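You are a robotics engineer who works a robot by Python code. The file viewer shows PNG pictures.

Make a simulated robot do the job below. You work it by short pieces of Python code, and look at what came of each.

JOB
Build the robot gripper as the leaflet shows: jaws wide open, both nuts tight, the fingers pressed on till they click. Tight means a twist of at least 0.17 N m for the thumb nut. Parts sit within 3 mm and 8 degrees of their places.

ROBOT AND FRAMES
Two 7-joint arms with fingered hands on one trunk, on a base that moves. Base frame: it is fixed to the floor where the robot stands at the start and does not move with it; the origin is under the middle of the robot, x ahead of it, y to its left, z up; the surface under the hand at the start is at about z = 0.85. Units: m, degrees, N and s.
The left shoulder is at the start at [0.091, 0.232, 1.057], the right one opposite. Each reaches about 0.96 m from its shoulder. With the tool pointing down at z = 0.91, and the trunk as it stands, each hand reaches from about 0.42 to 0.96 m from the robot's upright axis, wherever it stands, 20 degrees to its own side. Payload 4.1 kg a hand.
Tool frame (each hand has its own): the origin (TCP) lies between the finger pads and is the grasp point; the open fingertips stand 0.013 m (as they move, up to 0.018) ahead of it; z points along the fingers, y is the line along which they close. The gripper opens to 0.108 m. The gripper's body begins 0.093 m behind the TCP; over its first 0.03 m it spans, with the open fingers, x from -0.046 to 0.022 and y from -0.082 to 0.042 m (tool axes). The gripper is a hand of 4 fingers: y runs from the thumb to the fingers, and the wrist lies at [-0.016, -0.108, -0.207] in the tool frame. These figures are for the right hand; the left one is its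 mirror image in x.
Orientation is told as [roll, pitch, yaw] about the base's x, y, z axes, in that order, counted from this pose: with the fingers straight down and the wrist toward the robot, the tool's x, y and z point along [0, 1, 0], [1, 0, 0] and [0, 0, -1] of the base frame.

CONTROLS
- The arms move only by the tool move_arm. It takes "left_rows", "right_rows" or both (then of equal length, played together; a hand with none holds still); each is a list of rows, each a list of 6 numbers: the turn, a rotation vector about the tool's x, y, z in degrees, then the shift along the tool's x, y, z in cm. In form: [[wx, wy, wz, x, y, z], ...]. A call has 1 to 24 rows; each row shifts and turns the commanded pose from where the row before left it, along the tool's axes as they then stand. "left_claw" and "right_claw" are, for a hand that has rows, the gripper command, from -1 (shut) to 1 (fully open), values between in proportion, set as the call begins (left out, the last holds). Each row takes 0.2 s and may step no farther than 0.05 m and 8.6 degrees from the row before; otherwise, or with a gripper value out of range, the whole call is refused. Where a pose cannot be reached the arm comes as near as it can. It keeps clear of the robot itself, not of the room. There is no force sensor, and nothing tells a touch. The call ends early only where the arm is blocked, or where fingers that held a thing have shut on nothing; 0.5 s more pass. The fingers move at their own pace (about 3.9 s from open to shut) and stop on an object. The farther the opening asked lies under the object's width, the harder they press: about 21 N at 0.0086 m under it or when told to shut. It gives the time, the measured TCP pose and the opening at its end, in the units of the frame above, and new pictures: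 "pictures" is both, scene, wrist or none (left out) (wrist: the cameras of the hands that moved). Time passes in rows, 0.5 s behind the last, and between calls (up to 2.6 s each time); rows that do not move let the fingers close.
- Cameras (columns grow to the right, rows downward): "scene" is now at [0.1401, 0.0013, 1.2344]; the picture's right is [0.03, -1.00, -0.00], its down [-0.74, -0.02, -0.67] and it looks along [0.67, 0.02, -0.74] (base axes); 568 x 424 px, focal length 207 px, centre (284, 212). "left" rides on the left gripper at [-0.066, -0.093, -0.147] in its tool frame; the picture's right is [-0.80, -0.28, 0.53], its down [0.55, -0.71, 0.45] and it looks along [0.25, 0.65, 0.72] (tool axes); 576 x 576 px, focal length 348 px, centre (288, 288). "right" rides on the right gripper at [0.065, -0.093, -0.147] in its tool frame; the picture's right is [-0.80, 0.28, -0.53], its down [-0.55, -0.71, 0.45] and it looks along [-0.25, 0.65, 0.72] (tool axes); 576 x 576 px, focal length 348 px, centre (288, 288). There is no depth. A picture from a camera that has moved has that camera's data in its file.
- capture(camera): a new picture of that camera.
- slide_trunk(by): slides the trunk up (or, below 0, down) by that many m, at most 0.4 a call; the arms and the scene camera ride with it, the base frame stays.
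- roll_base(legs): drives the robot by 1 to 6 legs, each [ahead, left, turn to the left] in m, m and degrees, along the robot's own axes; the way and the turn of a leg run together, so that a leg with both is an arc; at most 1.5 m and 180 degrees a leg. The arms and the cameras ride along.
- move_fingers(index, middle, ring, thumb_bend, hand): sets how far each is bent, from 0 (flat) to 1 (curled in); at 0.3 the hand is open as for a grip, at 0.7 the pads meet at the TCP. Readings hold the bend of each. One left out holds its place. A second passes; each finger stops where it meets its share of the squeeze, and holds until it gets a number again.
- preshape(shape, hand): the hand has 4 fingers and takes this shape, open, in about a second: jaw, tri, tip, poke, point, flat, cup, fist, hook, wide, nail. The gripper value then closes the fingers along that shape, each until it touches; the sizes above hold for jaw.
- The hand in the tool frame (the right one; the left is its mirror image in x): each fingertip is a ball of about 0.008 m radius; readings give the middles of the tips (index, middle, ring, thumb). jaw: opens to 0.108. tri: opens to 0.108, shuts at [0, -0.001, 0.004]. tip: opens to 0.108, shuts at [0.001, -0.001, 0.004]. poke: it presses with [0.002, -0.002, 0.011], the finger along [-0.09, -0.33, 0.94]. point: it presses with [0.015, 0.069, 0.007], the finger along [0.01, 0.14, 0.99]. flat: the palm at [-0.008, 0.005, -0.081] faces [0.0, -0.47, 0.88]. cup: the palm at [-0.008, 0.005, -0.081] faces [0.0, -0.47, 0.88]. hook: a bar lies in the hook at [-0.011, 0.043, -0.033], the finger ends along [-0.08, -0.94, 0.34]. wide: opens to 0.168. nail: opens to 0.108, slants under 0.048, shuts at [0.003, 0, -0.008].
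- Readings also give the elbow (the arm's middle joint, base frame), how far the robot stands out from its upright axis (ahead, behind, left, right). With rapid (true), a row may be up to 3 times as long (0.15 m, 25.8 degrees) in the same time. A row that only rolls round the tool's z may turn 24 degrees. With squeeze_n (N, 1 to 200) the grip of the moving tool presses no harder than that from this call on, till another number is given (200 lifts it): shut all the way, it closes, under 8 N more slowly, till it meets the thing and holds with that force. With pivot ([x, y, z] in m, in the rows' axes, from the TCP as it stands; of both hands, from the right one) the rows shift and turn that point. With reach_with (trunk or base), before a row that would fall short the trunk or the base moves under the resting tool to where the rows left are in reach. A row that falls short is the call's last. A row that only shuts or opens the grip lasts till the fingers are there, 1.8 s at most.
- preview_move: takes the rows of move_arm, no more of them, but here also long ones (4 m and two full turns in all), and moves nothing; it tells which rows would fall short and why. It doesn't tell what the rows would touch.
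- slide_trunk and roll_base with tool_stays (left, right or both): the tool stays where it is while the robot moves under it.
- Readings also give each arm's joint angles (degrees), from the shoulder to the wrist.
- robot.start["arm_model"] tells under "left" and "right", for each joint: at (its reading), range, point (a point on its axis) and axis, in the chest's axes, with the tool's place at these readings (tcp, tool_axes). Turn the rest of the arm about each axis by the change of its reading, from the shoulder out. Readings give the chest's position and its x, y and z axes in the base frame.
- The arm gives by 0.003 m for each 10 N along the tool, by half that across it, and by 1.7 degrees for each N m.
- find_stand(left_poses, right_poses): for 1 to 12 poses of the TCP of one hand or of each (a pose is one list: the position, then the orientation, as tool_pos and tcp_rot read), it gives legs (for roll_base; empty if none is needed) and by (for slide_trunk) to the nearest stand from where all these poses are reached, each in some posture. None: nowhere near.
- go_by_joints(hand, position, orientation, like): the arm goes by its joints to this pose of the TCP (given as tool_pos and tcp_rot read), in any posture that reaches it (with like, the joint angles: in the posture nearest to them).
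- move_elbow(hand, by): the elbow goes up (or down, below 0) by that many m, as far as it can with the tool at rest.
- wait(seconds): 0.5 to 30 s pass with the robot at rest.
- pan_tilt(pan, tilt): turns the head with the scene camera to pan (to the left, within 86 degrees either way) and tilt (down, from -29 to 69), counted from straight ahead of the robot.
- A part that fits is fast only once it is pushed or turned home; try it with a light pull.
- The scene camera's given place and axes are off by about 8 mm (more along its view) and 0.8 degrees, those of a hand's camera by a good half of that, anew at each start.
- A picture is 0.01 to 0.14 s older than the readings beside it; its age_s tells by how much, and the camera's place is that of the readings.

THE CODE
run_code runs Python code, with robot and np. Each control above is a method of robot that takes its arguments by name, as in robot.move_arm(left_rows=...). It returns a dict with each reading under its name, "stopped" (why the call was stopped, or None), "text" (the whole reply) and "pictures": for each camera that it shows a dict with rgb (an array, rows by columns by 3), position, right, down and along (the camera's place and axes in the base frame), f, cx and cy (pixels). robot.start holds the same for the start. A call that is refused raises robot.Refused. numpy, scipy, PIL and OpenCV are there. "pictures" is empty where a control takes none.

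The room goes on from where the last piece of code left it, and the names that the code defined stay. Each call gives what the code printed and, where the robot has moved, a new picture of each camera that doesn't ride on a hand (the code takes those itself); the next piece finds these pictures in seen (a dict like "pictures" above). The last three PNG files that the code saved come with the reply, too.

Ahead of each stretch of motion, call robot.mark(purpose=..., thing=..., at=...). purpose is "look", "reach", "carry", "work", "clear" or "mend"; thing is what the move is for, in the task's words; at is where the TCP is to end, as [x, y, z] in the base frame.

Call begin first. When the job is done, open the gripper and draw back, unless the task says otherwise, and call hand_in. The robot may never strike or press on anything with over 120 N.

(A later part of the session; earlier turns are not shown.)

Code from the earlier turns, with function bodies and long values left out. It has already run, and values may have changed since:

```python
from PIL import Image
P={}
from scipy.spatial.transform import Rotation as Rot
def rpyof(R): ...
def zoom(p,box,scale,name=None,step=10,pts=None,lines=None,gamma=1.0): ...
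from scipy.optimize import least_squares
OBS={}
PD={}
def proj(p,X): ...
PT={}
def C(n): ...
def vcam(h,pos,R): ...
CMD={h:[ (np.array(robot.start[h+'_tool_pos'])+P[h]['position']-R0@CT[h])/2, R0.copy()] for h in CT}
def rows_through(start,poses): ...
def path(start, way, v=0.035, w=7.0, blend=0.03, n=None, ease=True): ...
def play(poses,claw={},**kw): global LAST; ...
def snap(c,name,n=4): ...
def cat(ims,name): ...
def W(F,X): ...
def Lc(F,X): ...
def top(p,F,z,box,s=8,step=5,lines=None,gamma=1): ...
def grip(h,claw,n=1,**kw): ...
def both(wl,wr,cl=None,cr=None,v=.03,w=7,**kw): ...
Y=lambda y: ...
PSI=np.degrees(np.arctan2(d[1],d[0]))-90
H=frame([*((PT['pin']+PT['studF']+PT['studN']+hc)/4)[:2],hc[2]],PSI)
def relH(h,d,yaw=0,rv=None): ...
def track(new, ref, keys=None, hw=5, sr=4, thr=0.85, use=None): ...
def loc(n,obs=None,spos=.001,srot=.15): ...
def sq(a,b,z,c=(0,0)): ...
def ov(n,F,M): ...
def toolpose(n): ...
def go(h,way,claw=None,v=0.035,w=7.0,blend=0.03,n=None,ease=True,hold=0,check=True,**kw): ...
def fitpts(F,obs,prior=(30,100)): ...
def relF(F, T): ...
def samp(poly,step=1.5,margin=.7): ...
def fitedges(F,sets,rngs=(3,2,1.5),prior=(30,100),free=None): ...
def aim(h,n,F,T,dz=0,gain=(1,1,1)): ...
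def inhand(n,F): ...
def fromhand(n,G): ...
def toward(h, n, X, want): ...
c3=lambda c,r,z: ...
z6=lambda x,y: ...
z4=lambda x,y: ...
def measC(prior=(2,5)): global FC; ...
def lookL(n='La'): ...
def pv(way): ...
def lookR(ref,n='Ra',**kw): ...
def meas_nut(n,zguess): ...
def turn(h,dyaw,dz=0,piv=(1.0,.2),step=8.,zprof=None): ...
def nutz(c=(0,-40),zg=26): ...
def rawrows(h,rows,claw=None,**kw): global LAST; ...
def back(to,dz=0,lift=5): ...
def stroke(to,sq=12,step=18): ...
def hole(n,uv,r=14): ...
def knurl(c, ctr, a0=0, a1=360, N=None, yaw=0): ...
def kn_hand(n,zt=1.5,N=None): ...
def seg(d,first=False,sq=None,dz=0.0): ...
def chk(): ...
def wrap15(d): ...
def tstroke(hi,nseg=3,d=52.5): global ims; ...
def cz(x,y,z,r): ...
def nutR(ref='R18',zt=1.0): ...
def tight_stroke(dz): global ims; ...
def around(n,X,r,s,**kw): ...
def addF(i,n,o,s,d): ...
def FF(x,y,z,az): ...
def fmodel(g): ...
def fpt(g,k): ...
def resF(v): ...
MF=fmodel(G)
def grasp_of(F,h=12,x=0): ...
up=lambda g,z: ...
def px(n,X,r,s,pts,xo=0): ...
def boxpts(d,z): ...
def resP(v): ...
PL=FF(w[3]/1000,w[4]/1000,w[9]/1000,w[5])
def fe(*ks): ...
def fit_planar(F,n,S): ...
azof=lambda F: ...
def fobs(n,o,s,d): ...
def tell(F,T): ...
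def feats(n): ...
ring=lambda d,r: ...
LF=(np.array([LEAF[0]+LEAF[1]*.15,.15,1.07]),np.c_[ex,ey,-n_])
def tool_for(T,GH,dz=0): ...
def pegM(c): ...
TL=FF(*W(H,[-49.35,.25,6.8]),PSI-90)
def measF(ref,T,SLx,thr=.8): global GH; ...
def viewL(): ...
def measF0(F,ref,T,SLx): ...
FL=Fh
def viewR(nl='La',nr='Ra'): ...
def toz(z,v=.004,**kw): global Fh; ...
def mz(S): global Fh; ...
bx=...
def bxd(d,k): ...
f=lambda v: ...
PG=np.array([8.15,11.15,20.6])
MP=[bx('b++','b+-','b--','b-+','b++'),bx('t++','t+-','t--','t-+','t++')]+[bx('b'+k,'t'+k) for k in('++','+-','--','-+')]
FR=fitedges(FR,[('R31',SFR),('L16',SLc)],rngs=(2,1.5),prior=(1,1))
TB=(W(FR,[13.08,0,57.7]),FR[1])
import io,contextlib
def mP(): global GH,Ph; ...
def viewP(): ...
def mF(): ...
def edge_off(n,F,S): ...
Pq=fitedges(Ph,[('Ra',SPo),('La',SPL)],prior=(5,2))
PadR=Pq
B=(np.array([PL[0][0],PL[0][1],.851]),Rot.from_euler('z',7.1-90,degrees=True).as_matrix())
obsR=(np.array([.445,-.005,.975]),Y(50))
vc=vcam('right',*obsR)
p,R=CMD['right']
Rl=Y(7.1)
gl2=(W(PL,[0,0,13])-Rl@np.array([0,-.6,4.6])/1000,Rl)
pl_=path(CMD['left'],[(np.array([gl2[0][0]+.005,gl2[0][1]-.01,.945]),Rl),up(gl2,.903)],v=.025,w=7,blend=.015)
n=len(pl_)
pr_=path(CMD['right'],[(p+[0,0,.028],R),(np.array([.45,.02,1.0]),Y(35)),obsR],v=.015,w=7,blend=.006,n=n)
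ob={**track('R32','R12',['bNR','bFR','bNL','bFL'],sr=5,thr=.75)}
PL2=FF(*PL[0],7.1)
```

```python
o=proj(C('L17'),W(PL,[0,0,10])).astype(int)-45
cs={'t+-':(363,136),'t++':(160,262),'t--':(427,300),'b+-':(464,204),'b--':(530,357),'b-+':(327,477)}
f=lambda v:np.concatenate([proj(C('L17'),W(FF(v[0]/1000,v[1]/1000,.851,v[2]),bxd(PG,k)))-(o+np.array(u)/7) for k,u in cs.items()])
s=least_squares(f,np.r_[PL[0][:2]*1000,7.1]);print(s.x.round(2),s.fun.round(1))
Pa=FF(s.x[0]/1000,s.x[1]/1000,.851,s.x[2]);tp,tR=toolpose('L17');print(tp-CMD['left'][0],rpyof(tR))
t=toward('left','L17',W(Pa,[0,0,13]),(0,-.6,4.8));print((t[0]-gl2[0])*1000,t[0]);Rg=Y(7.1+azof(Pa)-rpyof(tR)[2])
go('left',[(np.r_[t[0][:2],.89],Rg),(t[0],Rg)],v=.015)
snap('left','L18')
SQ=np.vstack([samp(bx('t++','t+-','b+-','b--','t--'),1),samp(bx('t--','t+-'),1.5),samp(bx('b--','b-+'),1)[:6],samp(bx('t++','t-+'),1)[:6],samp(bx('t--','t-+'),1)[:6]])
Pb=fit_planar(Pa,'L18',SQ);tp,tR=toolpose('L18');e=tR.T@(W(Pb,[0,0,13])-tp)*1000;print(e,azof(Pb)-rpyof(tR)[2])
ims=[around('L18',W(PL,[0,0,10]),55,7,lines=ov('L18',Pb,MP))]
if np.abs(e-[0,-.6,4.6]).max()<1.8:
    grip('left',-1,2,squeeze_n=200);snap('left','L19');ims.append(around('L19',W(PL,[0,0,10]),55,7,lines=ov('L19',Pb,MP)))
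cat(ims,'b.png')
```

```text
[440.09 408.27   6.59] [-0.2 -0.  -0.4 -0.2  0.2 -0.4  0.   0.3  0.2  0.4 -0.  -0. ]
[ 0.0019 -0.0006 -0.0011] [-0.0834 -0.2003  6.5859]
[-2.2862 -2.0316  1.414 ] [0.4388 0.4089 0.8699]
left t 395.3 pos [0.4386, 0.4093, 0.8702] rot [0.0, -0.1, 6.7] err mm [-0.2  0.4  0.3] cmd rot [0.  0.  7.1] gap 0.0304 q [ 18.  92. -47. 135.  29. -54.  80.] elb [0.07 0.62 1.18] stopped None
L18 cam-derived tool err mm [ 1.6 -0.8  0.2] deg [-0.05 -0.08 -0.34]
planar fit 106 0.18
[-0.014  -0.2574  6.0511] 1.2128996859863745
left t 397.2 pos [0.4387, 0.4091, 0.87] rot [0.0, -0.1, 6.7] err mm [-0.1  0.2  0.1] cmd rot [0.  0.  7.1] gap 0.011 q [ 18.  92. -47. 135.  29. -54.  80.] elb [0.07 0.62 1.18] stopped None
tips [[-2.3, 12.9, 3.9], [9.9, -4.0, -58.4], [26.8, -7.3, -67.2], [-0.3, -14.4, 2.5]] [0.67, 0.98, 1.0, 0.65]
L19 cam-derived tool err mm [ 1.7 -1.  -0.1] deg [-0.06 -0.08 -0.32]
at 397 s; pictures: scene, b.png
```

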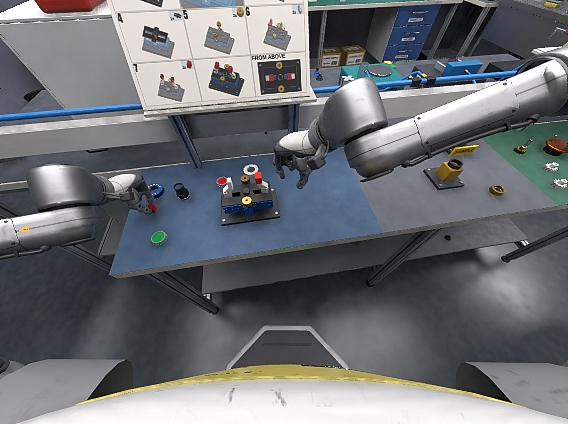

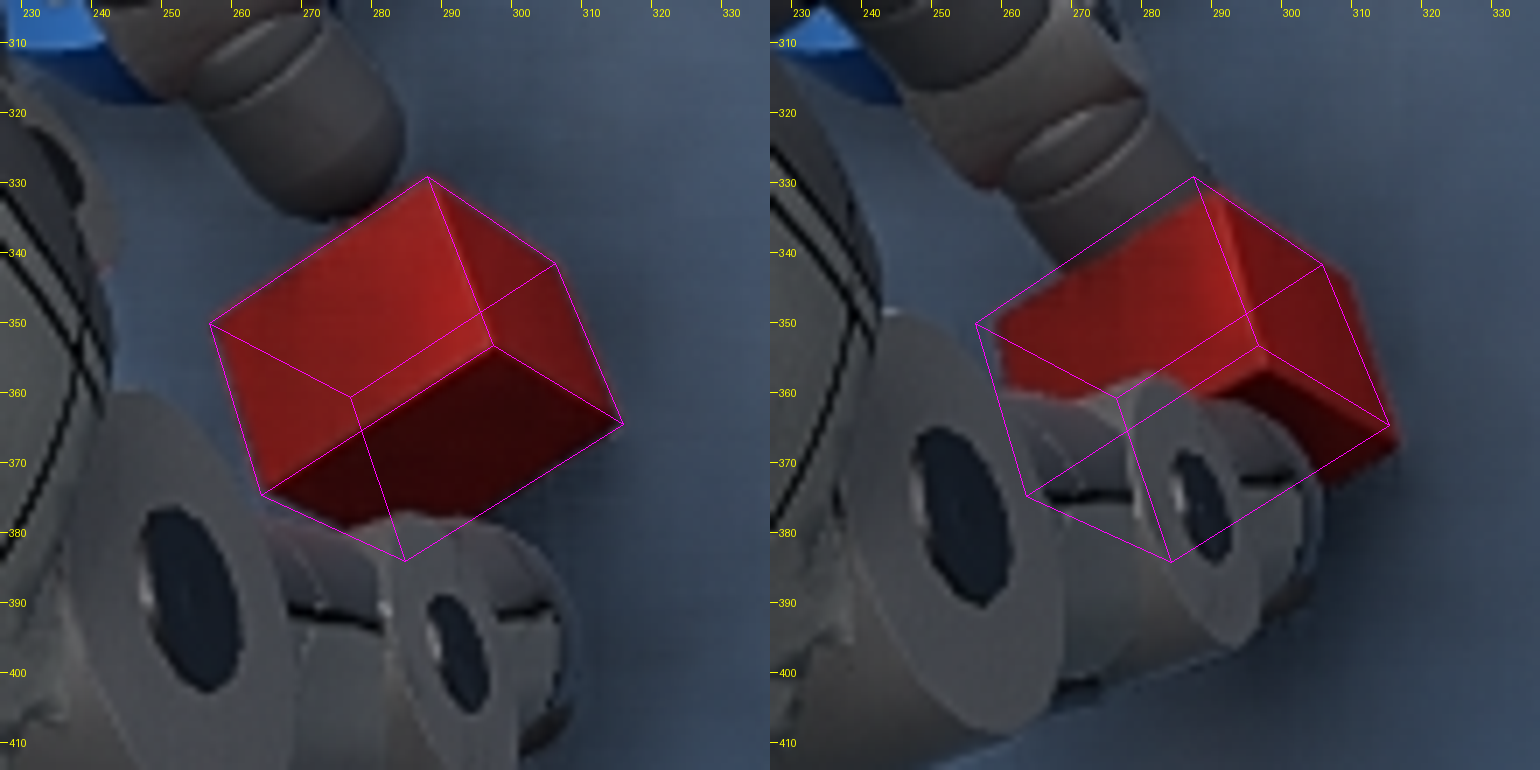

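```python
o=proj(C('L19'),W(PL,[0,0,10])).astype(int)-55
def pobs(n,o,s,d): return [(n,bxd(PG,k),o+np.array(u)/s) for k,u in d.items()]
Pc=fitpts(Pb,pobs('L19',o,7,{'t+-':(450,186),'t++':(220,318),'t--':(500,362),'b+-':(581,277),'b--':(632,441)}),prior=(10,.7))
SQ=np.vstack([samp(bx('t++','t+-','b+-','b--','t--'),1),samp(bx('t--','t+-'),1.5),samp(bx('b--','b-+'),1)[:6],samp(bx('t++','t-+'),1)[:5],samp(bx('t--','t-+'),1)[:3]])
Pc=fitedges(Pc,[('L19',SQ)],rngs=(2,1.5),prior=(2,.4));GH=inhand('L19',Pc);print(GH[0]*1000,tell(Pc,Pb))
ob.pop('nB',None);a=P['R32']['rgb'];u=proj(C('R32'),PT['bFR']);print(u)
ob.update(track('R32','R18',['bFR'],sr=4,thr=.6))
for k in ob: OBS[('R32',k)]=ob[k]
loc('R32',spos=.0015)
SA=np.vstack([samp(fe('s--','b--','b+-','b++')),samp(fe('k+-','k++','c++','c-+','c--','k--','w--')),samp(fe('k+-','c+-'))])
SB=np.vstack([samp(fe('s-+','b-+','b--','s--','s-+')),samp(fe('w-+','k-+','c-+','c--','k--','k-+'))])
FL=fitedges(FL,[('R32',SA),('L16',SB)],rngs=(2,1.5),prior=(2,1));print(relF(FL,TL),Lc(H,FL[0]));TBR=TB;TB=(W(FL,[13.08,0,57.7]),FL[1])
hv=tool_for(TB,GH,9);print(hv[0],rpyof(hv[1]))
robot.mark(purpose='carry',thing='second red pad',at=[float(x) for x in tool_for(TB,GH,-17.9)[0]])
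p,R=CMD['left']
go('left',[(p+[0,0,.06],R),(hv[0]+[0,.015,.014],hv[1]),hv],v=.035,w=7.5,blend=.02,hold=2)
lookR('R32',thr=.75);P['R33']=P['Ra'];PD['R33']=PD['Ra'];snap('left','L20');PD.pop('L20',None)
Ph=fromhand('L20',GH);print(relF(Ph,TB))
cat([zoom(P['L20'],(0,0,576,576),2,step=50,pts=[proj(C('L20'),PT[k]) for k in('bNL','bNR','bFL','bFR','nA','nB')],lines=ov('L20',FL,MF)+ov('L20',PadR,MP))],'a.png')
cat([around('L20',W(Ph,[0,0,0]),60,7,lines=ov('L20',Ph,MP)),around('R33',W(Ph,[0,0,0]),50,8,lines=ov('R33',Ph,MP))],'b.png')
```

```text
res [-0.3 -0.1  0.3 -0.5  0.2  0.1 -1.1 -0.4 -0.3  0.3]
edge fit n [102] med 0.09
[-0.4447 -1.487  19.3895] (array([-1.18, -0.63, -0.65]), array([-0.27,  1.01, -4.45]))
[258.8672 325.8799]
R32 loc [ 0.02 -0.02  0.11] [-0.7  0.3 -0.6] {'bNL': 0.1, 'bNR': 0.2, 'nA': 0.2, 'bFR': 0.1}
edge fit n [126, 106] med 0.17
(array([-0.7604,  0.4012,  0.4721]), array([ 0.0914, -0.0519, -1.7638])) [-50.1104   0.6512   7.2721]
[0.4468 0.1518 1.0044] [  0.2678  -1.1412 -78.7271]
left t 400.7 pos [0.4436, 0.1519, 1.0021] rot [0.3, -1.1, -78.9] err mm [-3.2  0.1 -2.3] cmd rot [  0.3  -1.1 -78.7] gap 0.0109 q [ 60.  72. -49. 133.  97. -59.  -7.] elb [0.24 0.55 1.17] stopped None
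Ra cam-derived tool err mm [0.6 0.1 2.7] deg [-0.11 -0.12 -0.05]
Ra loc [-0.   -0.04  0.08] [-0.8  0.5 -0.5] {'bNL': 0.1, 'bNR': 0.3, 'nA': 0.3, 'bFR': 0.1}
L20 cam-derived tool err mm [-0.5 -1.4 -2.6] deg [-0.02 -0.2  -0.3 ]
(array([ 1.263 , -0.6185,  6.362 ]), array([ 0.193 , -0.0506, -0.2989]))
at 401 s; pictures: scene, a.png, b.png
```

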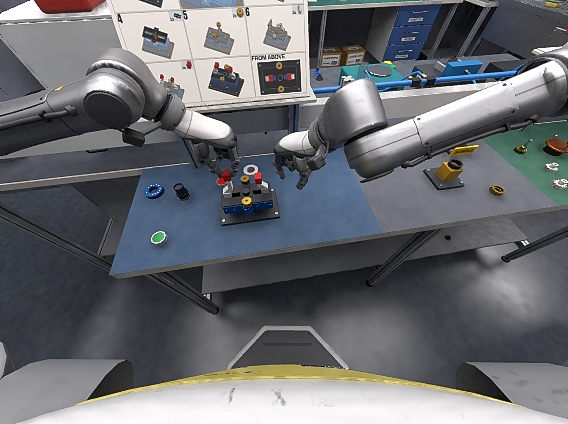

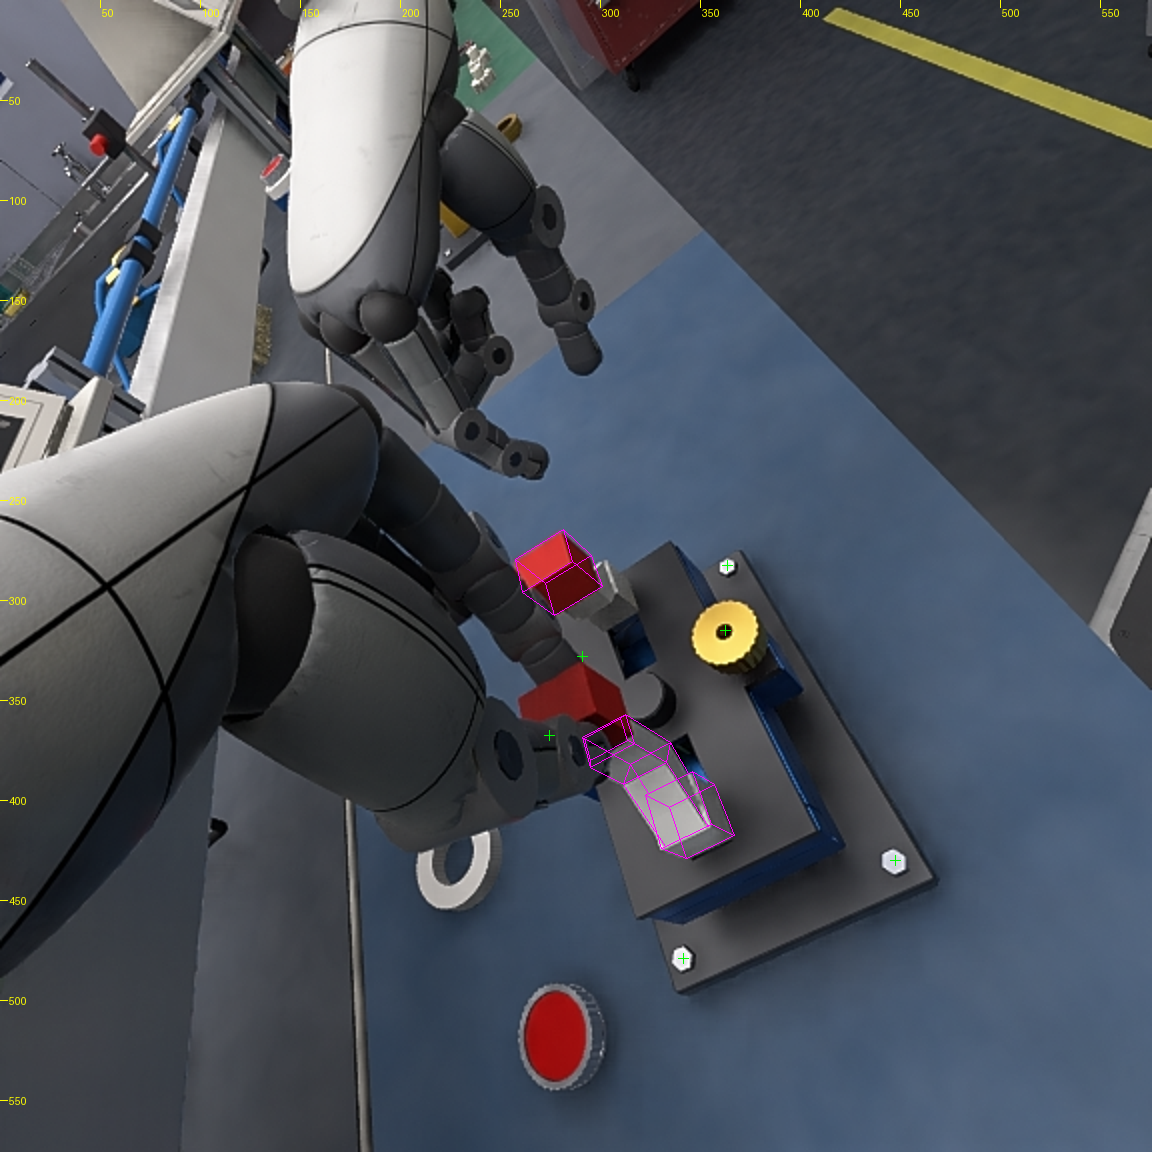

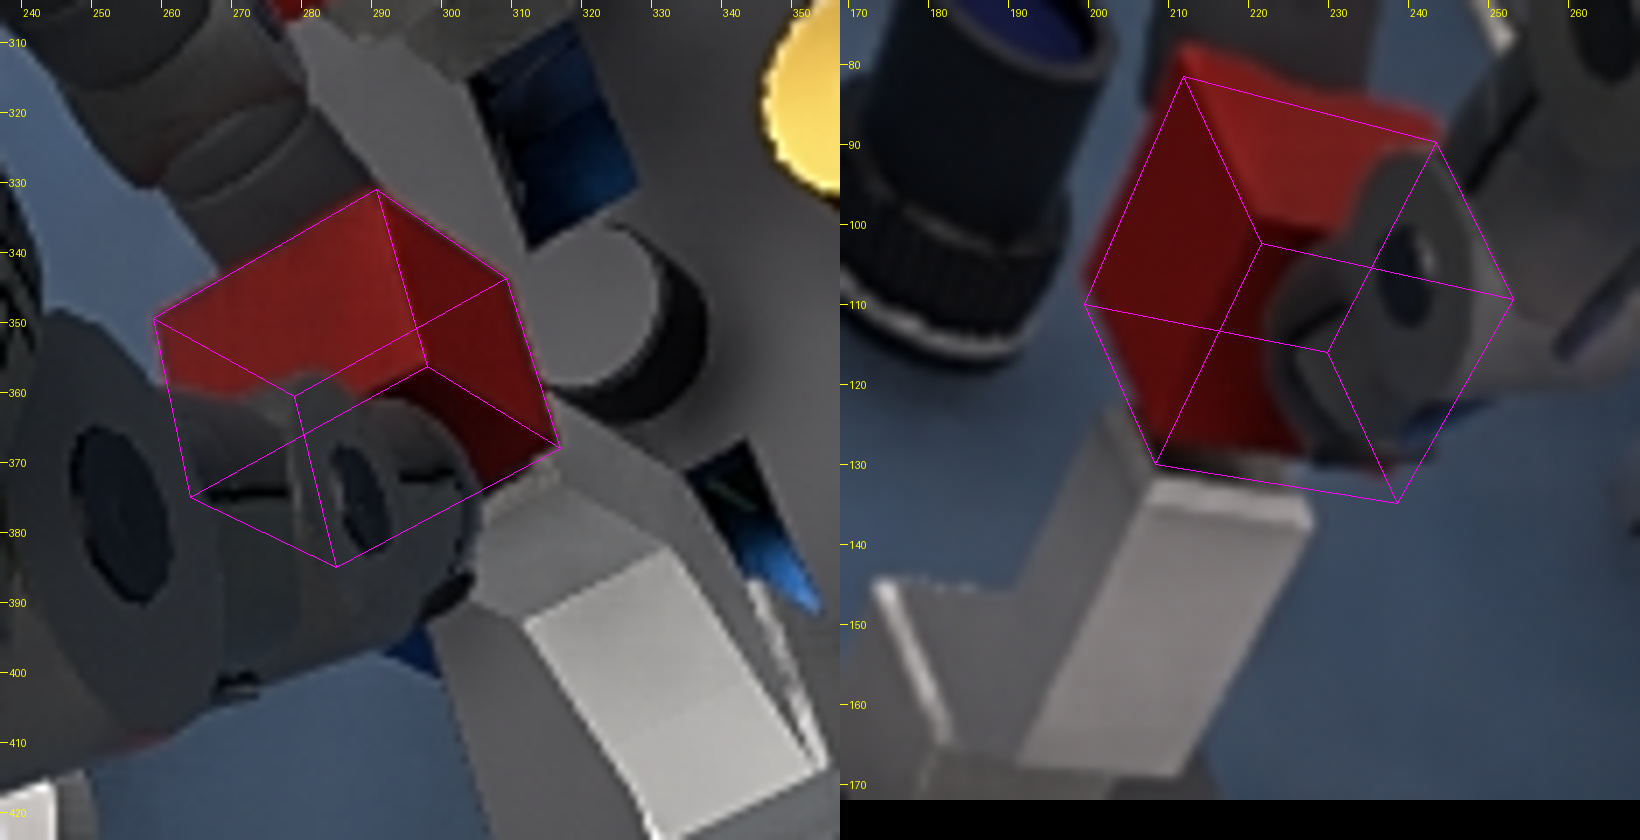

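```python
def blob(n,uv,r=9):
    u0,v0=int(uv[0])-r,int(uv[1])-r;a=P[n]['rgb'][v0:v0+2*r+1,u0:u0+2*r+1].mean(2);m=a>(a.max()*.7+np.median(a)*.3);yy,xx=np.nonzero(m);return (u0+xx.mean()+.5,v0+yy.mean()+.5)
for k in('bNL','bFL','bNR'): OBS[('L20',k)]=blob('L20',proj(C('L20'),PT[k]),8)
OBS[('L20','nA')]=hole('L20',proj(C('L20'),PT['nA']),10);loc('L20',spos=.0015)
oR=proj(C('R33'),W(Ph,[0,0,0])).astype(int)-50
Ph=fromhand('L20',GH)
Ph=fitpts(Ph,pobs('R33',oR,8,{'t--':(341,40),'b--':(240,272),'t+-':(420,215),'b+-':(312,438)})+[('L20',bxd(PG,k),proj(C('L20'),W(Ph,bxd(PG,k)))) for k in('t+-','t++','t--','b+-','b--')],prior=(10,10))
SQR=np.vstack([samp(bx('t--','b--','b+-'),1),samp(bx('t--','t+-'),1.5),samp(bx('b+-','b++'),1)[:10],samp(bx('t+-','t++'),1)[:5],samp(bx('t--','t-+'),1)[:7]])
SC=np.vstack([samp(fe('s-+','b-+','b--','b+-')),samp(fe('w-+','k-+','k--','w--'))])
SA2=np.vstack([samp(fe('s--','b--','b+-','b++')),samp(fe('k+-','k++')),samp(fe('k++','c++'))[:7],samp(fe('k--','w--'))])
FL=fitedges(FL,[('R32',SA),('R33',SA2),('L20',SC)],rngs=(2,1.5),prior=(1,1));print(relF(FL,TL));TB=(W(FL,[13.08,0,57.7]),FL[1])
Ph=fitedges(Ph,[('L20',SQ),('R33',SQR)],rngs=(2,1.5),prior=(5,2));GH=inhand('L20',Ph);print(relF(Ph,TB),GH[0]*1000)
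def mQ():
    global GH,Ph
    with contextlib.redirect_stdout(io.StringIO()):
        lookR('R32',thr=.75);snap('left','La');PD.pop('La',None);loc('La',track('La','L20',None,sr=5,thr=.75),spos=.0015)
        Ph=fitedges(fromhand('La',GH),[('La',SQ),('Ra',SQR)],rngs=(3,2,1.5),prior=(5,2));GH=inhand('La',Ph)
    d,r=relF(Ph,TB);zc=Lc(H,CMD['left'][0])[2];print('  cmd %.1f pad'%zc,d.round(2),r.round(1),'tcp-cmd %.2f'%(Lc(H,toolpose('La')[0])[2]-zc),'in hand',(GH[0]*1000).round(2),'pad-cmd %.2f'%(d[2]-zc+85),'finger',edge_off('Ra',FL,samp(fe('k+-','k++'),.7)),edge_off('Ra',FL,samp(fe('k--','w--'),.7)));return d,r
def viewQ(): cat([zoom(P['La'],(240,310,370,440),6,lines=ov('La',Ph,MP)+ov('La',FL,MF)),zoom(P['Ra'],(160,75,270,185),7,lines=ov('Ra',Ph,MP)+ov('Ra',FL,MF))],'b.png')
go('left',[aim('left','L20',Ph,TB,2)],v=.004,w=2.5)
d,r=mQ();viewQ()
```

```text
L20 loc [0.04 0.03 0.08] [-0.7 -0.4  0.5] {'bNL': 0.1, 'bFL': 0.1, 'bNR': 0.2, 'nA': 0.1}
res [-0.5  0.4 -0.5  0.3 -0.5 -0.2 -0.6 -0.1 -0.5 -0.2 -0.6  0.1 -0.5 -0.1 -0.2  0.1 -0.2  0.2]
edge fit n [126, 63, 74] med 0.22
(array([-0.8722,  0.2879,  0.4225]), array([-0.4141, -0.1375, -1.9546]))
edge fit n [100, 64] med 0.18
(array([ 0.5827, -2.2419,  8.2227]), array([0.6668, 0.6578, 0.2953])) [-0.967  -2.3613 17.9376]
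left t 401.7 pos [0.4476, 0.1528, 0.9974] rot [-0.2, -1.8, -79.2] err mm [-1.5 -0.2 -0.8] cmd rot [ -0.4  -1.8 -79. ] gap 0.0109 q [ 59.  71. -49. 132.  97. -58.  -8.] elb [0.25 0.55 1.17] stopped None
  cmd 87.2 pad [-0.11  1.07  2.99] [ 0.4 -0.6  0.2] tcp-cmd -1.27 in hand [-0.86 -2.18 17.91] pad-cmd 0.81 finger (-0.32, 22) (0.28, 33)
at 402 s; pictures: scene, b.png
```

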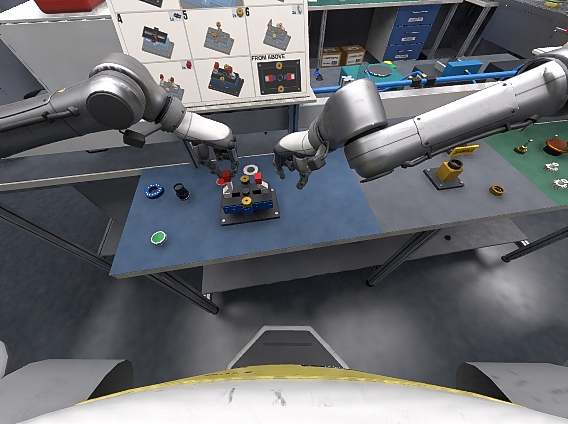

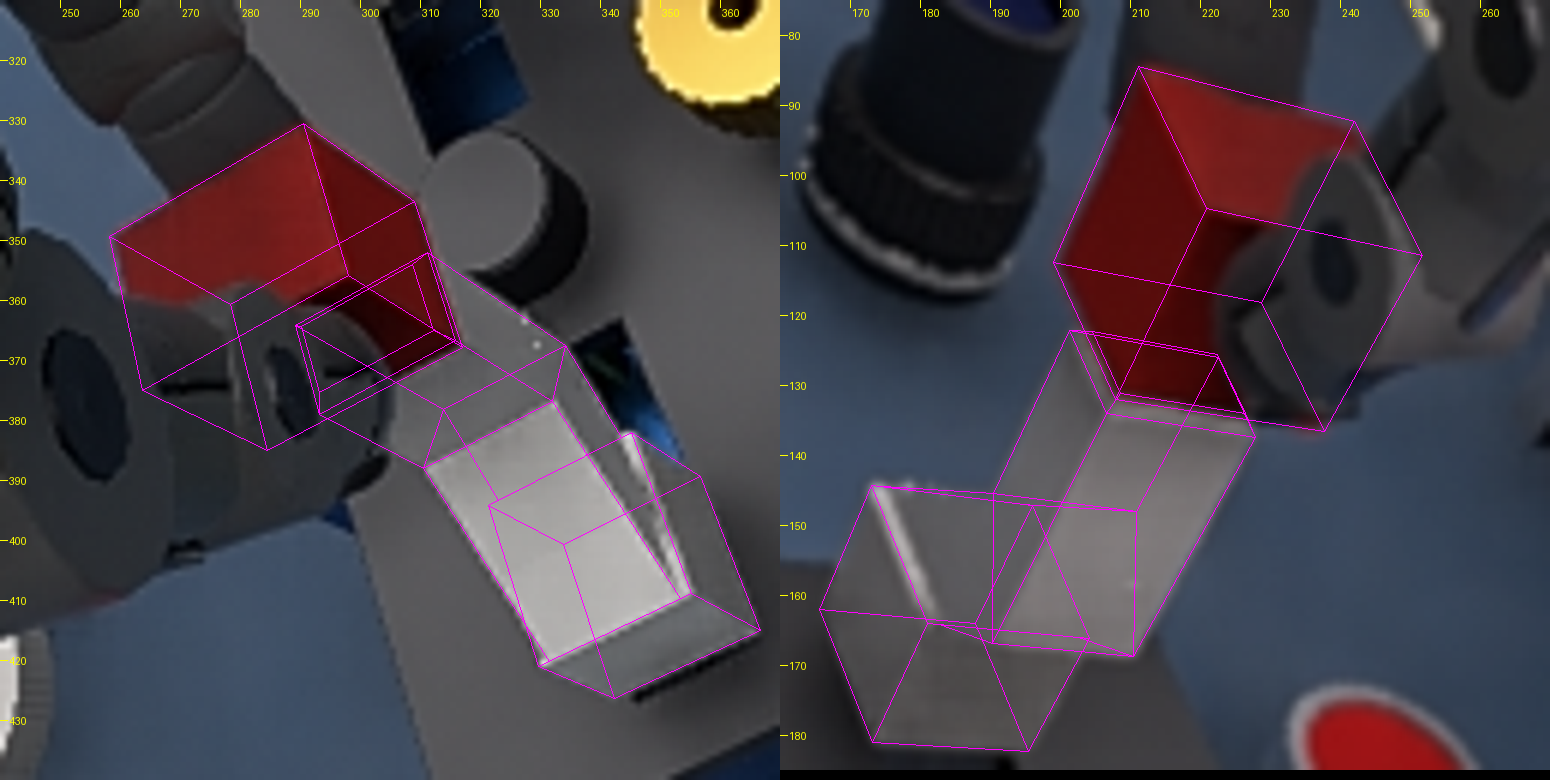

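```python
robot.mark(purpose='work',thing='second red pad',at=[float(x) for x in CMD['left'][0]-[0,0,.021]])
go('left',[relH('left',(.05,-1.0,-1.8)),relH('left',(.05,-1.0,-7))],v=.0025,blend=.001)
d,r=mQ();viewQ()
```

```text
left t 403.2 pos [0.4468, 0.1534, 0.9899] rot [-0.2, -1.8, -79.2] err mm [-1.3  0.6 -1.3] cmd rot [ -0.4  -1.8 -79. ] gap 0.0109 q [ 58.  71. -49. 132.  96. -58.  -8.] elb [0.24 0.55 1.17] stopped None
  cmd 80.2 pad [ 0.08  0.11 -3.32] [ 0.5 -0.4  0.3] tcp-cmd -0.60 in hand [-0.84 -2.15 17.89] pad-cmd 1.50 finger (-0.43, 22) (0.3, 34)
at 403 s; pictures: scene, b.png
```

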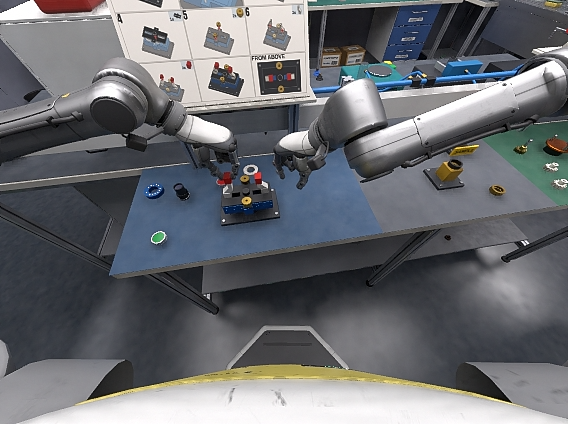

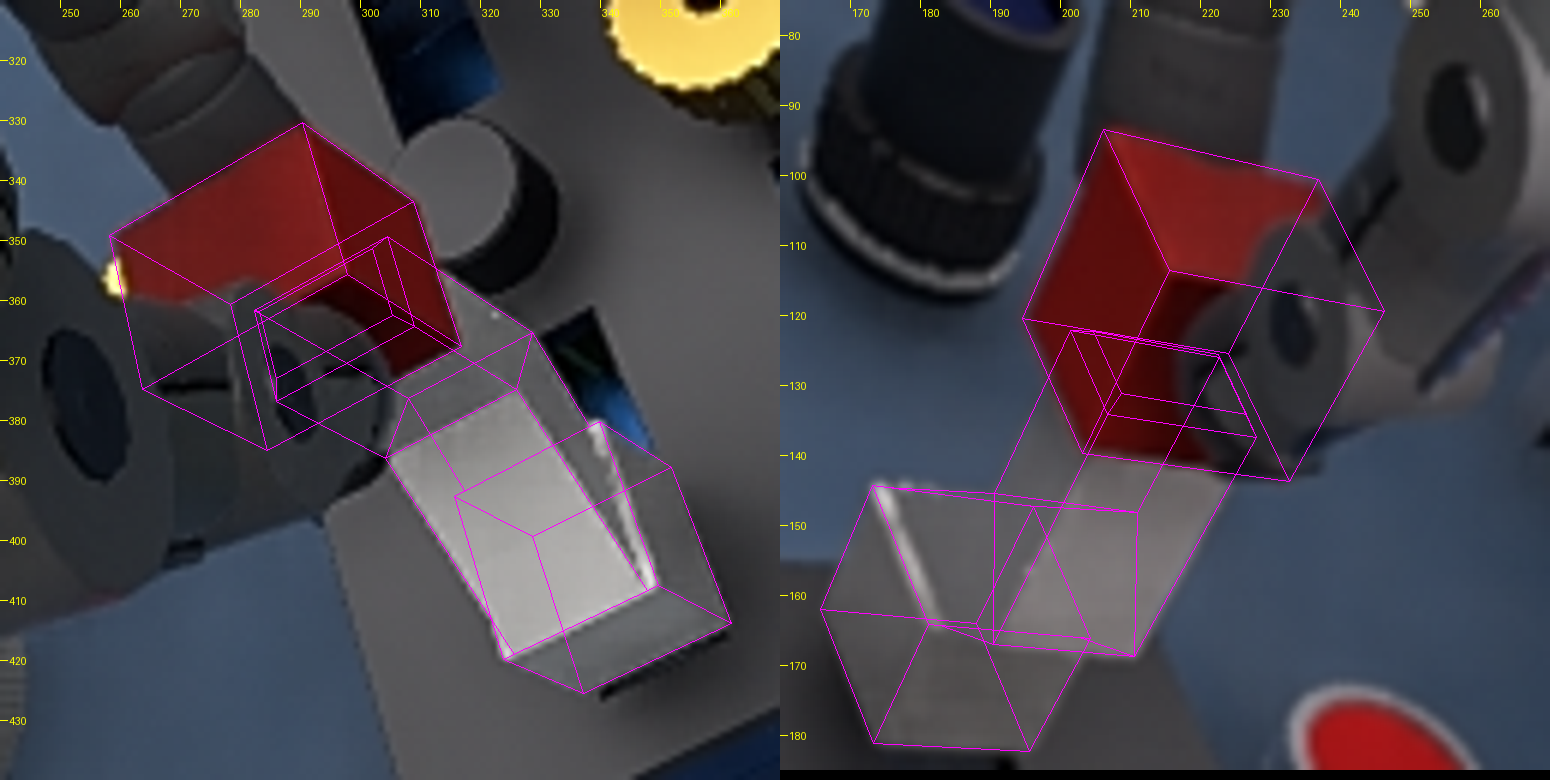

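```python
go('left',[relH('left',(-.05,0,-13.3))],v=.004);d,r=mQ()
if d[2]<-12:
    go('left',[relH('left',(0,0,-6.8))],v=.003,ease=False);d,r=mQ()
viewQ()
```

```text
left t 404.7 pos [0.4463, 0.1528, 0.9778] rot [-0.2, -1.9, -79.1] err mm [-1.8 -0.1 -0.1] cmd rot [ -0.4  -1.8 -79. ] gap 0.0109 q [ 57.  71. -50. 132.  95. -57.  -8.] elb [0.25 0.55 1.16] stopped None
  cmd 66.9 pad [  0.35   0.31 -16.76] [ 0.6 -0.1  0.4] tcp-cmd -0.66 in hand [-0.82 -2.19 17.98] pad-cmd 1.35 finger (-0.39, 22) (0.14, 30)
left t 405.8 pos [0.4476, 0.1528, 0.976] rot [0.0, -2.0, -79.2] err mm [-0.5 -0.1  4.9] cmd rot [ -0.4  -1.8 -79. ] gap 0.0109 q [ 57.  70. -50. 132.  94. -56.  -9.] elb [0.24 0.55 1.16] stopped None
  cmd 60.1 pad [  0.47   0.63 -17.84] [1.2 0.2 0.4] tcp-cmd 4.10 in hand [-0.82 -2.04 17.02] pad-cmd 7.07 finger (-0.61, 22) (0.08, 30)
at 406 s; pictures: scene, b.png
```

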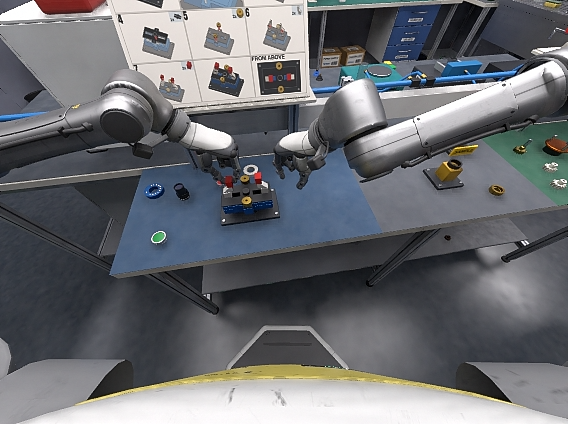

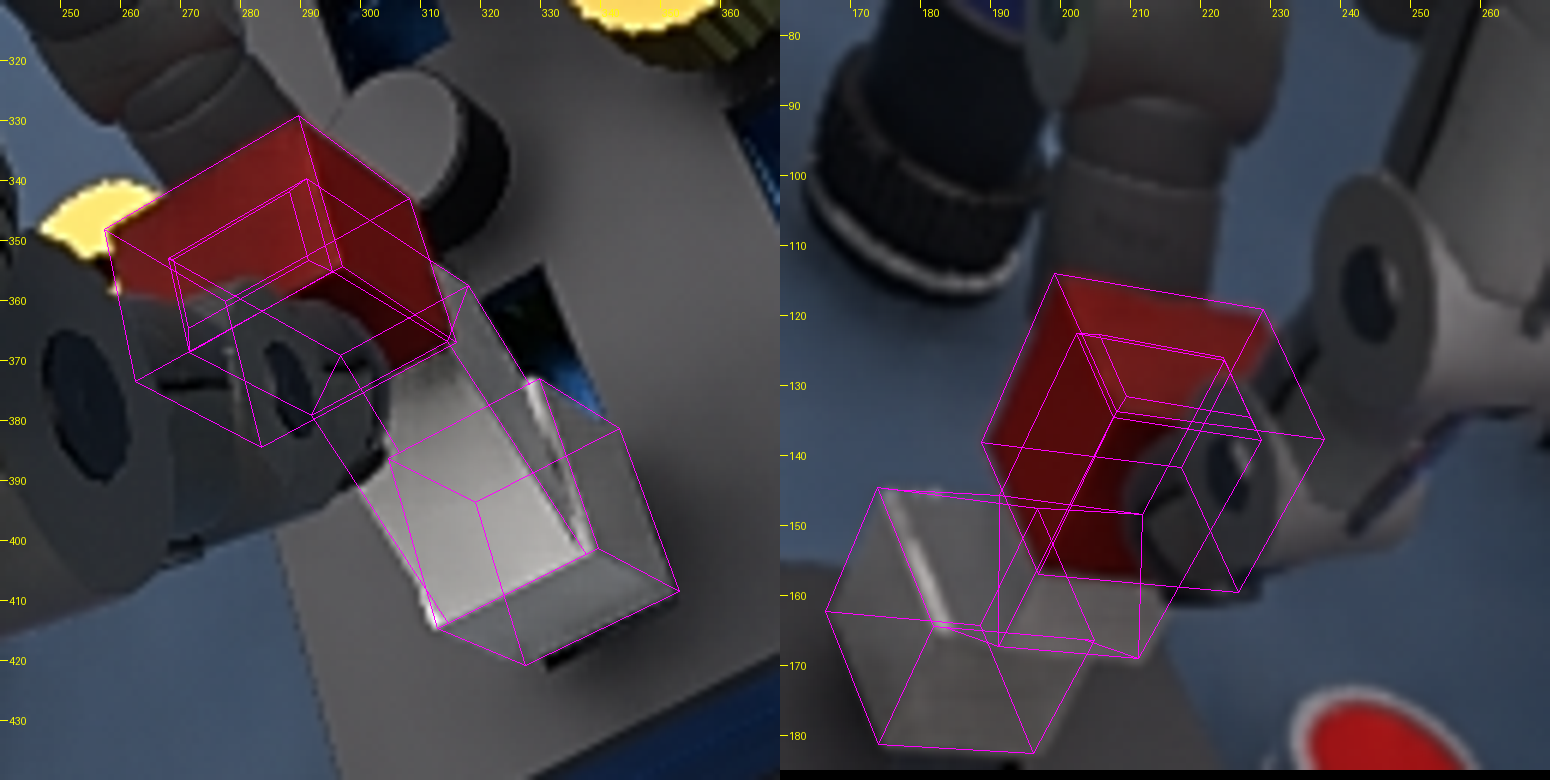

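```python
go('left',[relH('left',(0,0,68.2-Lc(H,CMD['left'][0])[2]))],v=.003,ease=False);d,r=mQ();viewQ()
```

```text
left t 406.9 pos [0.4455, 0.152, 0.9796] rot [-0.1, -1.7, -79.2] err mm [-2.6 -0.9  0.4] cmd rot [ -0.4  -1.8 -79. ] gap 0.0103 q [ 57.  71. -50. 132.  95. -57.  -8.] elb [0.24 0.55 1.16] stopped None
  cmd 68.2 pad [  0.31  -0.18 -15.88] [0.8 0.3 0.4] tcp-cmd -1.15 in hand [-0.8  -2.1  17.92] pad-cmd 0.92 finger (-0.47, 22) (-0.2, 31)
at 407 s; pictures: scene, b.png
```

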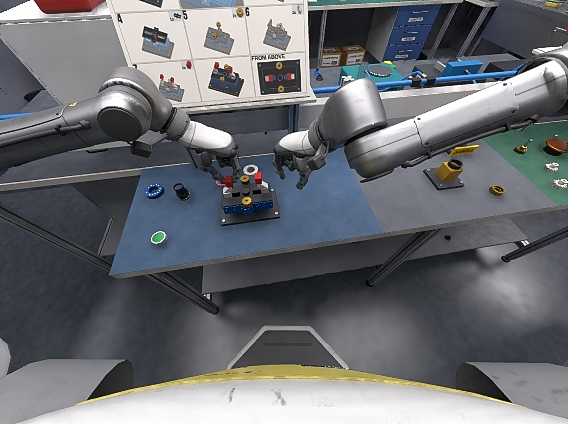

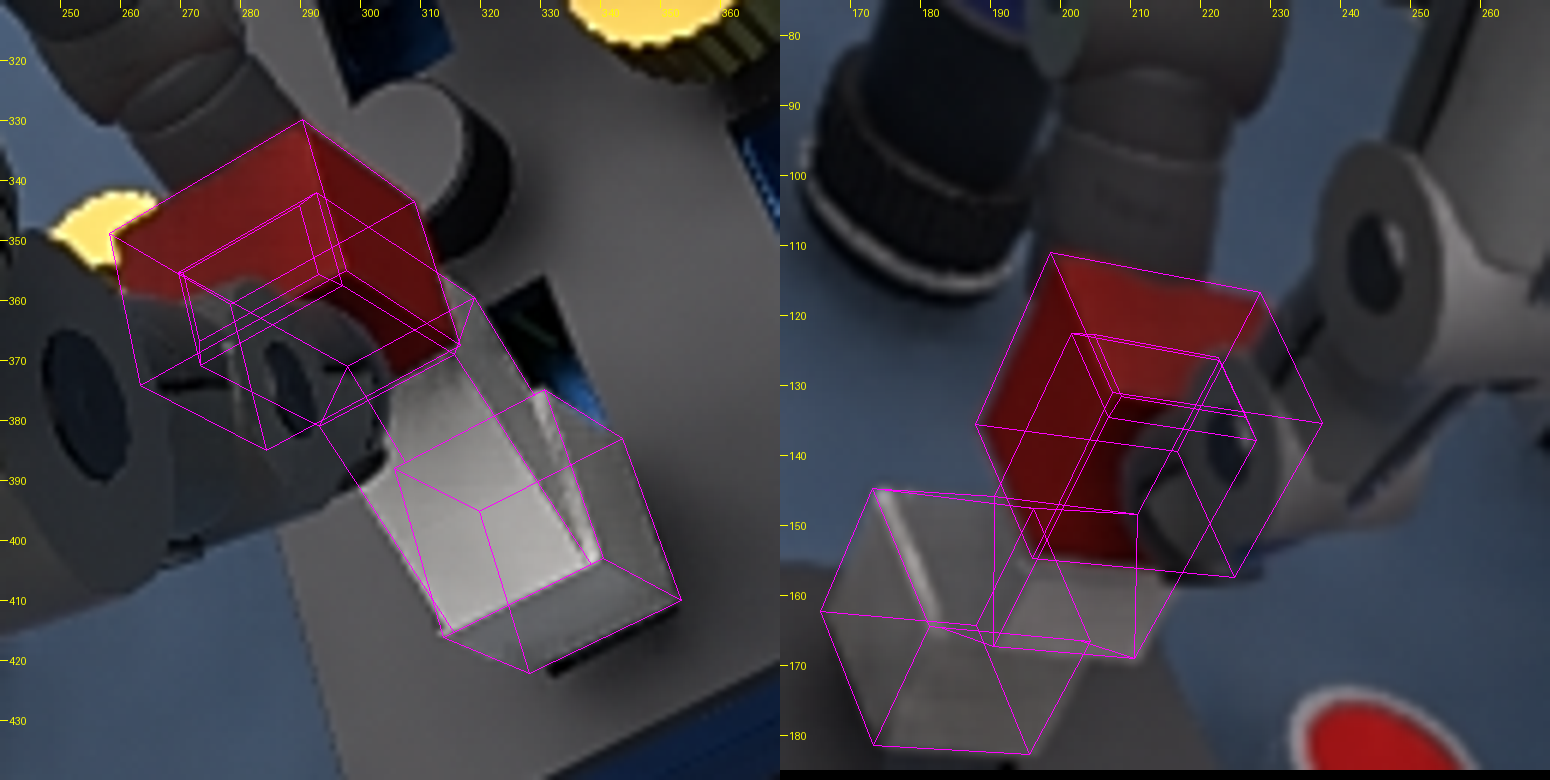

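```python
go('left',[relH('left',(-.2,0,-3.2))],n=1)
d,r=mQ()
robot.mark(purpose='clear',thing='second red pad',at=[0.42,0.29,1.02])
grip('left',-.42,1)
p,R=CMD['left']
go('left',[(p+[0,0,.034],R)],v=.017,ease=False)
wl=[(np.array([.42,.29,1.02]),Y(-62))];wr=[(np.array([.43,-.07,1.01]),Y(58))]
for h,w_ in(('left',wl),('right',wr)): print(robot.preview_move(**{h+'_rows':rows_through(CMD[h],w_)})['text'].split('\n')[0])
both(wl,wr,1,1,v=.022)
snap('left','L21');snap('right','R34');snap('scene','S6')
cat([Image.fromarray(P['L21']['rgb']),Image.fromarray(P['R34']['rgb'])],'a.png')
```

```text
left t 407.6 pos [0.4457, 0.1531, 0.9757] rot [-0.1, -1.7, -79.2] err mm [-2.3  0.  -0.3] cmd rot [ -0.4  -1.8 -79. ] gap 0.0103 q [ 57.  71. -50. 132.  94. -57.  -9.] elb [0.24 0.55 1.16] stopped None
  cmd 65.0 pad [ -0.02   0.32 -17.68] [ 1.3 -0.   0.5] tcp-cmd 0.04 in hand [-0.64 -1.95 17.71] pad-cmd 2.32 finger (-0.48, 22) (0.35, 22)
left t 409.3 pos [0.4464, 0.1527, 0.9763] rot [-0.1, -1.7, -79.2] err mm [-1.6 -0.4  0.3] cmd rot [ -0.4  -1.8 -79. ] gap 0.032 q [ 57.  71. -50. 132.  94. -57.  -9.] elb [0.24 0.55 1.16] stopped None
tips [[0.6, 23.9, 3.8], [9.5, -3.8, -51.9], [27.5, -8.6, -60.4], [2.4, -24.2, 3.0]] [0.58, 0.94, 0.95, 0.58]
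left t 410.2 pos [0.4468, 0.1527, 1.0111] rot [0.0, -1.7, -79.2] err mm [-1.2 -0.4  1.1] cmd rot [ -0.4  -1.8 -79. ] gap 0.0322 q [ 60.  72. -48. 132.  99. -59.  -8.] elb [0.25 0.55 1.17] stopped None
every row is in reach
every row is in reach
left t 412.2 pos [0.4181, 0.2902, 1.0203] rot [0.0, 0.0, -62.0] err mm [-1.9  0.2  0.3] cmd rot [  0.   0. -62.] gap 0.1008 q [ 48.  96. -41. 136. 106. -50. -10.] elb [0.11 0.61 1.25] stopped None
right t 412.2 pos [0.4306, -0.0694, 1.0091] rot [-0.2, -0.4, 57.9] err mm [ 0.6  0.6 -0.9] cmd rot [ 0.  0. 58.] gap 0.1037 q [ 98.  68. -99. 141.  61. -38.  51.] elb [ 0.29 -0.49  1.31] stopped None
L21 cam-derived tool err mm [-0.4  0.2 -0.7] deg [ 0.1  -0.16 -0.12]
R34 cam-derived tool err mm [0.2 1.7 0.9] deg [ 0.15 -0.45 -0.09]
at 417 s; pictures: scene, a.png
```

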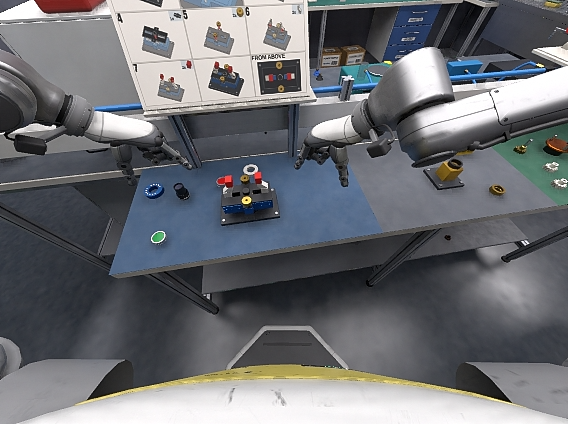

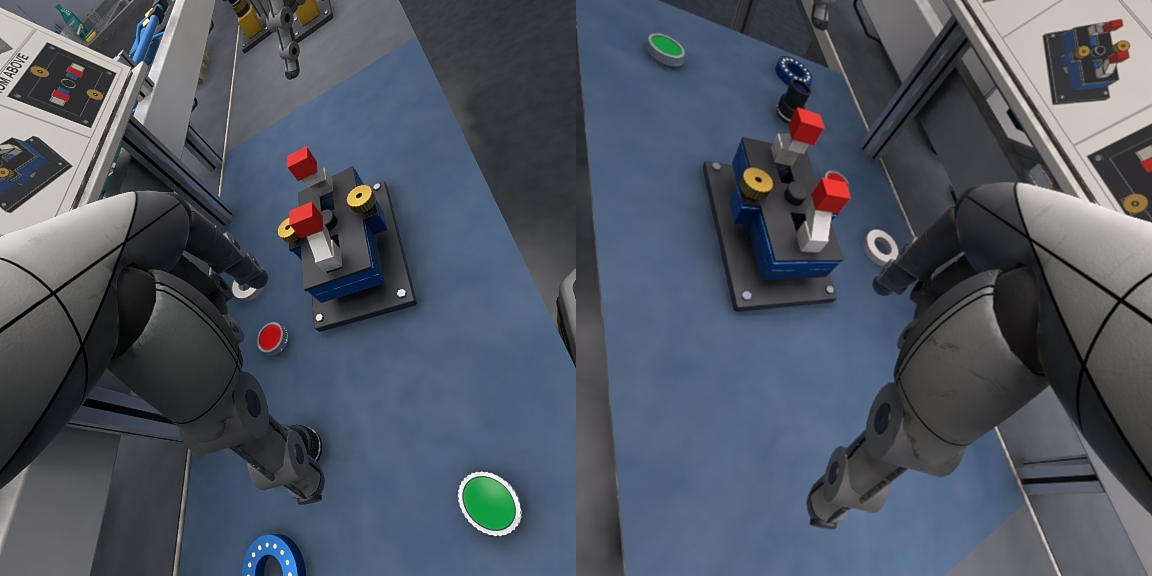

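```python
PD.pop('L21',None);PD.pop('R34',None)
loc('L21',track('L21','L20',None,sr=5,thr=.7),spos=.0015);loc('R34',track('R34','R32',None,sr=5,thr=.7),spos=.0015)
PadL=(W(FL,[13.08,0,57.7-17.9]),FL[1])
def sil(n,F):
    from scipy.spatial import ConvexHull
    V=bx(*[t+k for t in'bt' for k in('++','+-','--','-+')]);h=ConvexHull(proj(C(n),W(F,V))).vertices;return samp(V[np.r_[h,h[0]]],1.5)
for nm,F in(('left pad',PadL),('right pad',PadR)):
    F2_=fitedges(F,[(n,sil(n,F)) for n in('L21','R34')],rngs=(2,1.5),prior=(3,2));print(nm,Lc(H,F2_[0]).round(1),round((azof(F2_)-PSI)%180-90,1),np.degrees(np.arccos(F2_[1][2,2])).round(1))
cat([zoom(P['L21'],(265,135,405,305),5,lines=ov('L21',FL,MF[:2])+ov('L21',FR,MF[:2])+ov('L21',PadL,MP[1:2])+ov('L21',PadR,MP[1:2])),zoom(P['R34'],(140,100,290,290),5,lines=ov('R34',FL,MF[:2])+ov('R34',FR,MF[:2])+ov('R34',PadL,MP[1:2])+ov('R34',PadR,MP[1:2]))],'a.png')
cat([top(C('R34'),LF,0,(-60,20,60,130),7,step=1000),top(C('L21'),LF,0,(70,20,200,110),7,step=1000)],'b.png')
```

```text
L21 loc [-0.01 -0.03  0.02] [ 0.2 -0.6  0.3] {'bNL': 0.1, 'bFL': 0.1, 'bNR': 0.1, 'nA': 0.1}
R34 loc [-0.04  0.02  0.1 ] [-0.5 -1.2 -0.3] {'bNL': 0.1, 'bNR': 0.3, 'nA': 0.1, 'bFR': 0.1}
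edge fit n [74, 74] med 0.2
left pad [-37.4   0.6  47.5] -2.3 0.5
edge fit n [74, 68] med 0.14
right pad [37.9  0.8 47.4] -1.6 0.8
at 417 s; pictures: a.png, b.png
```

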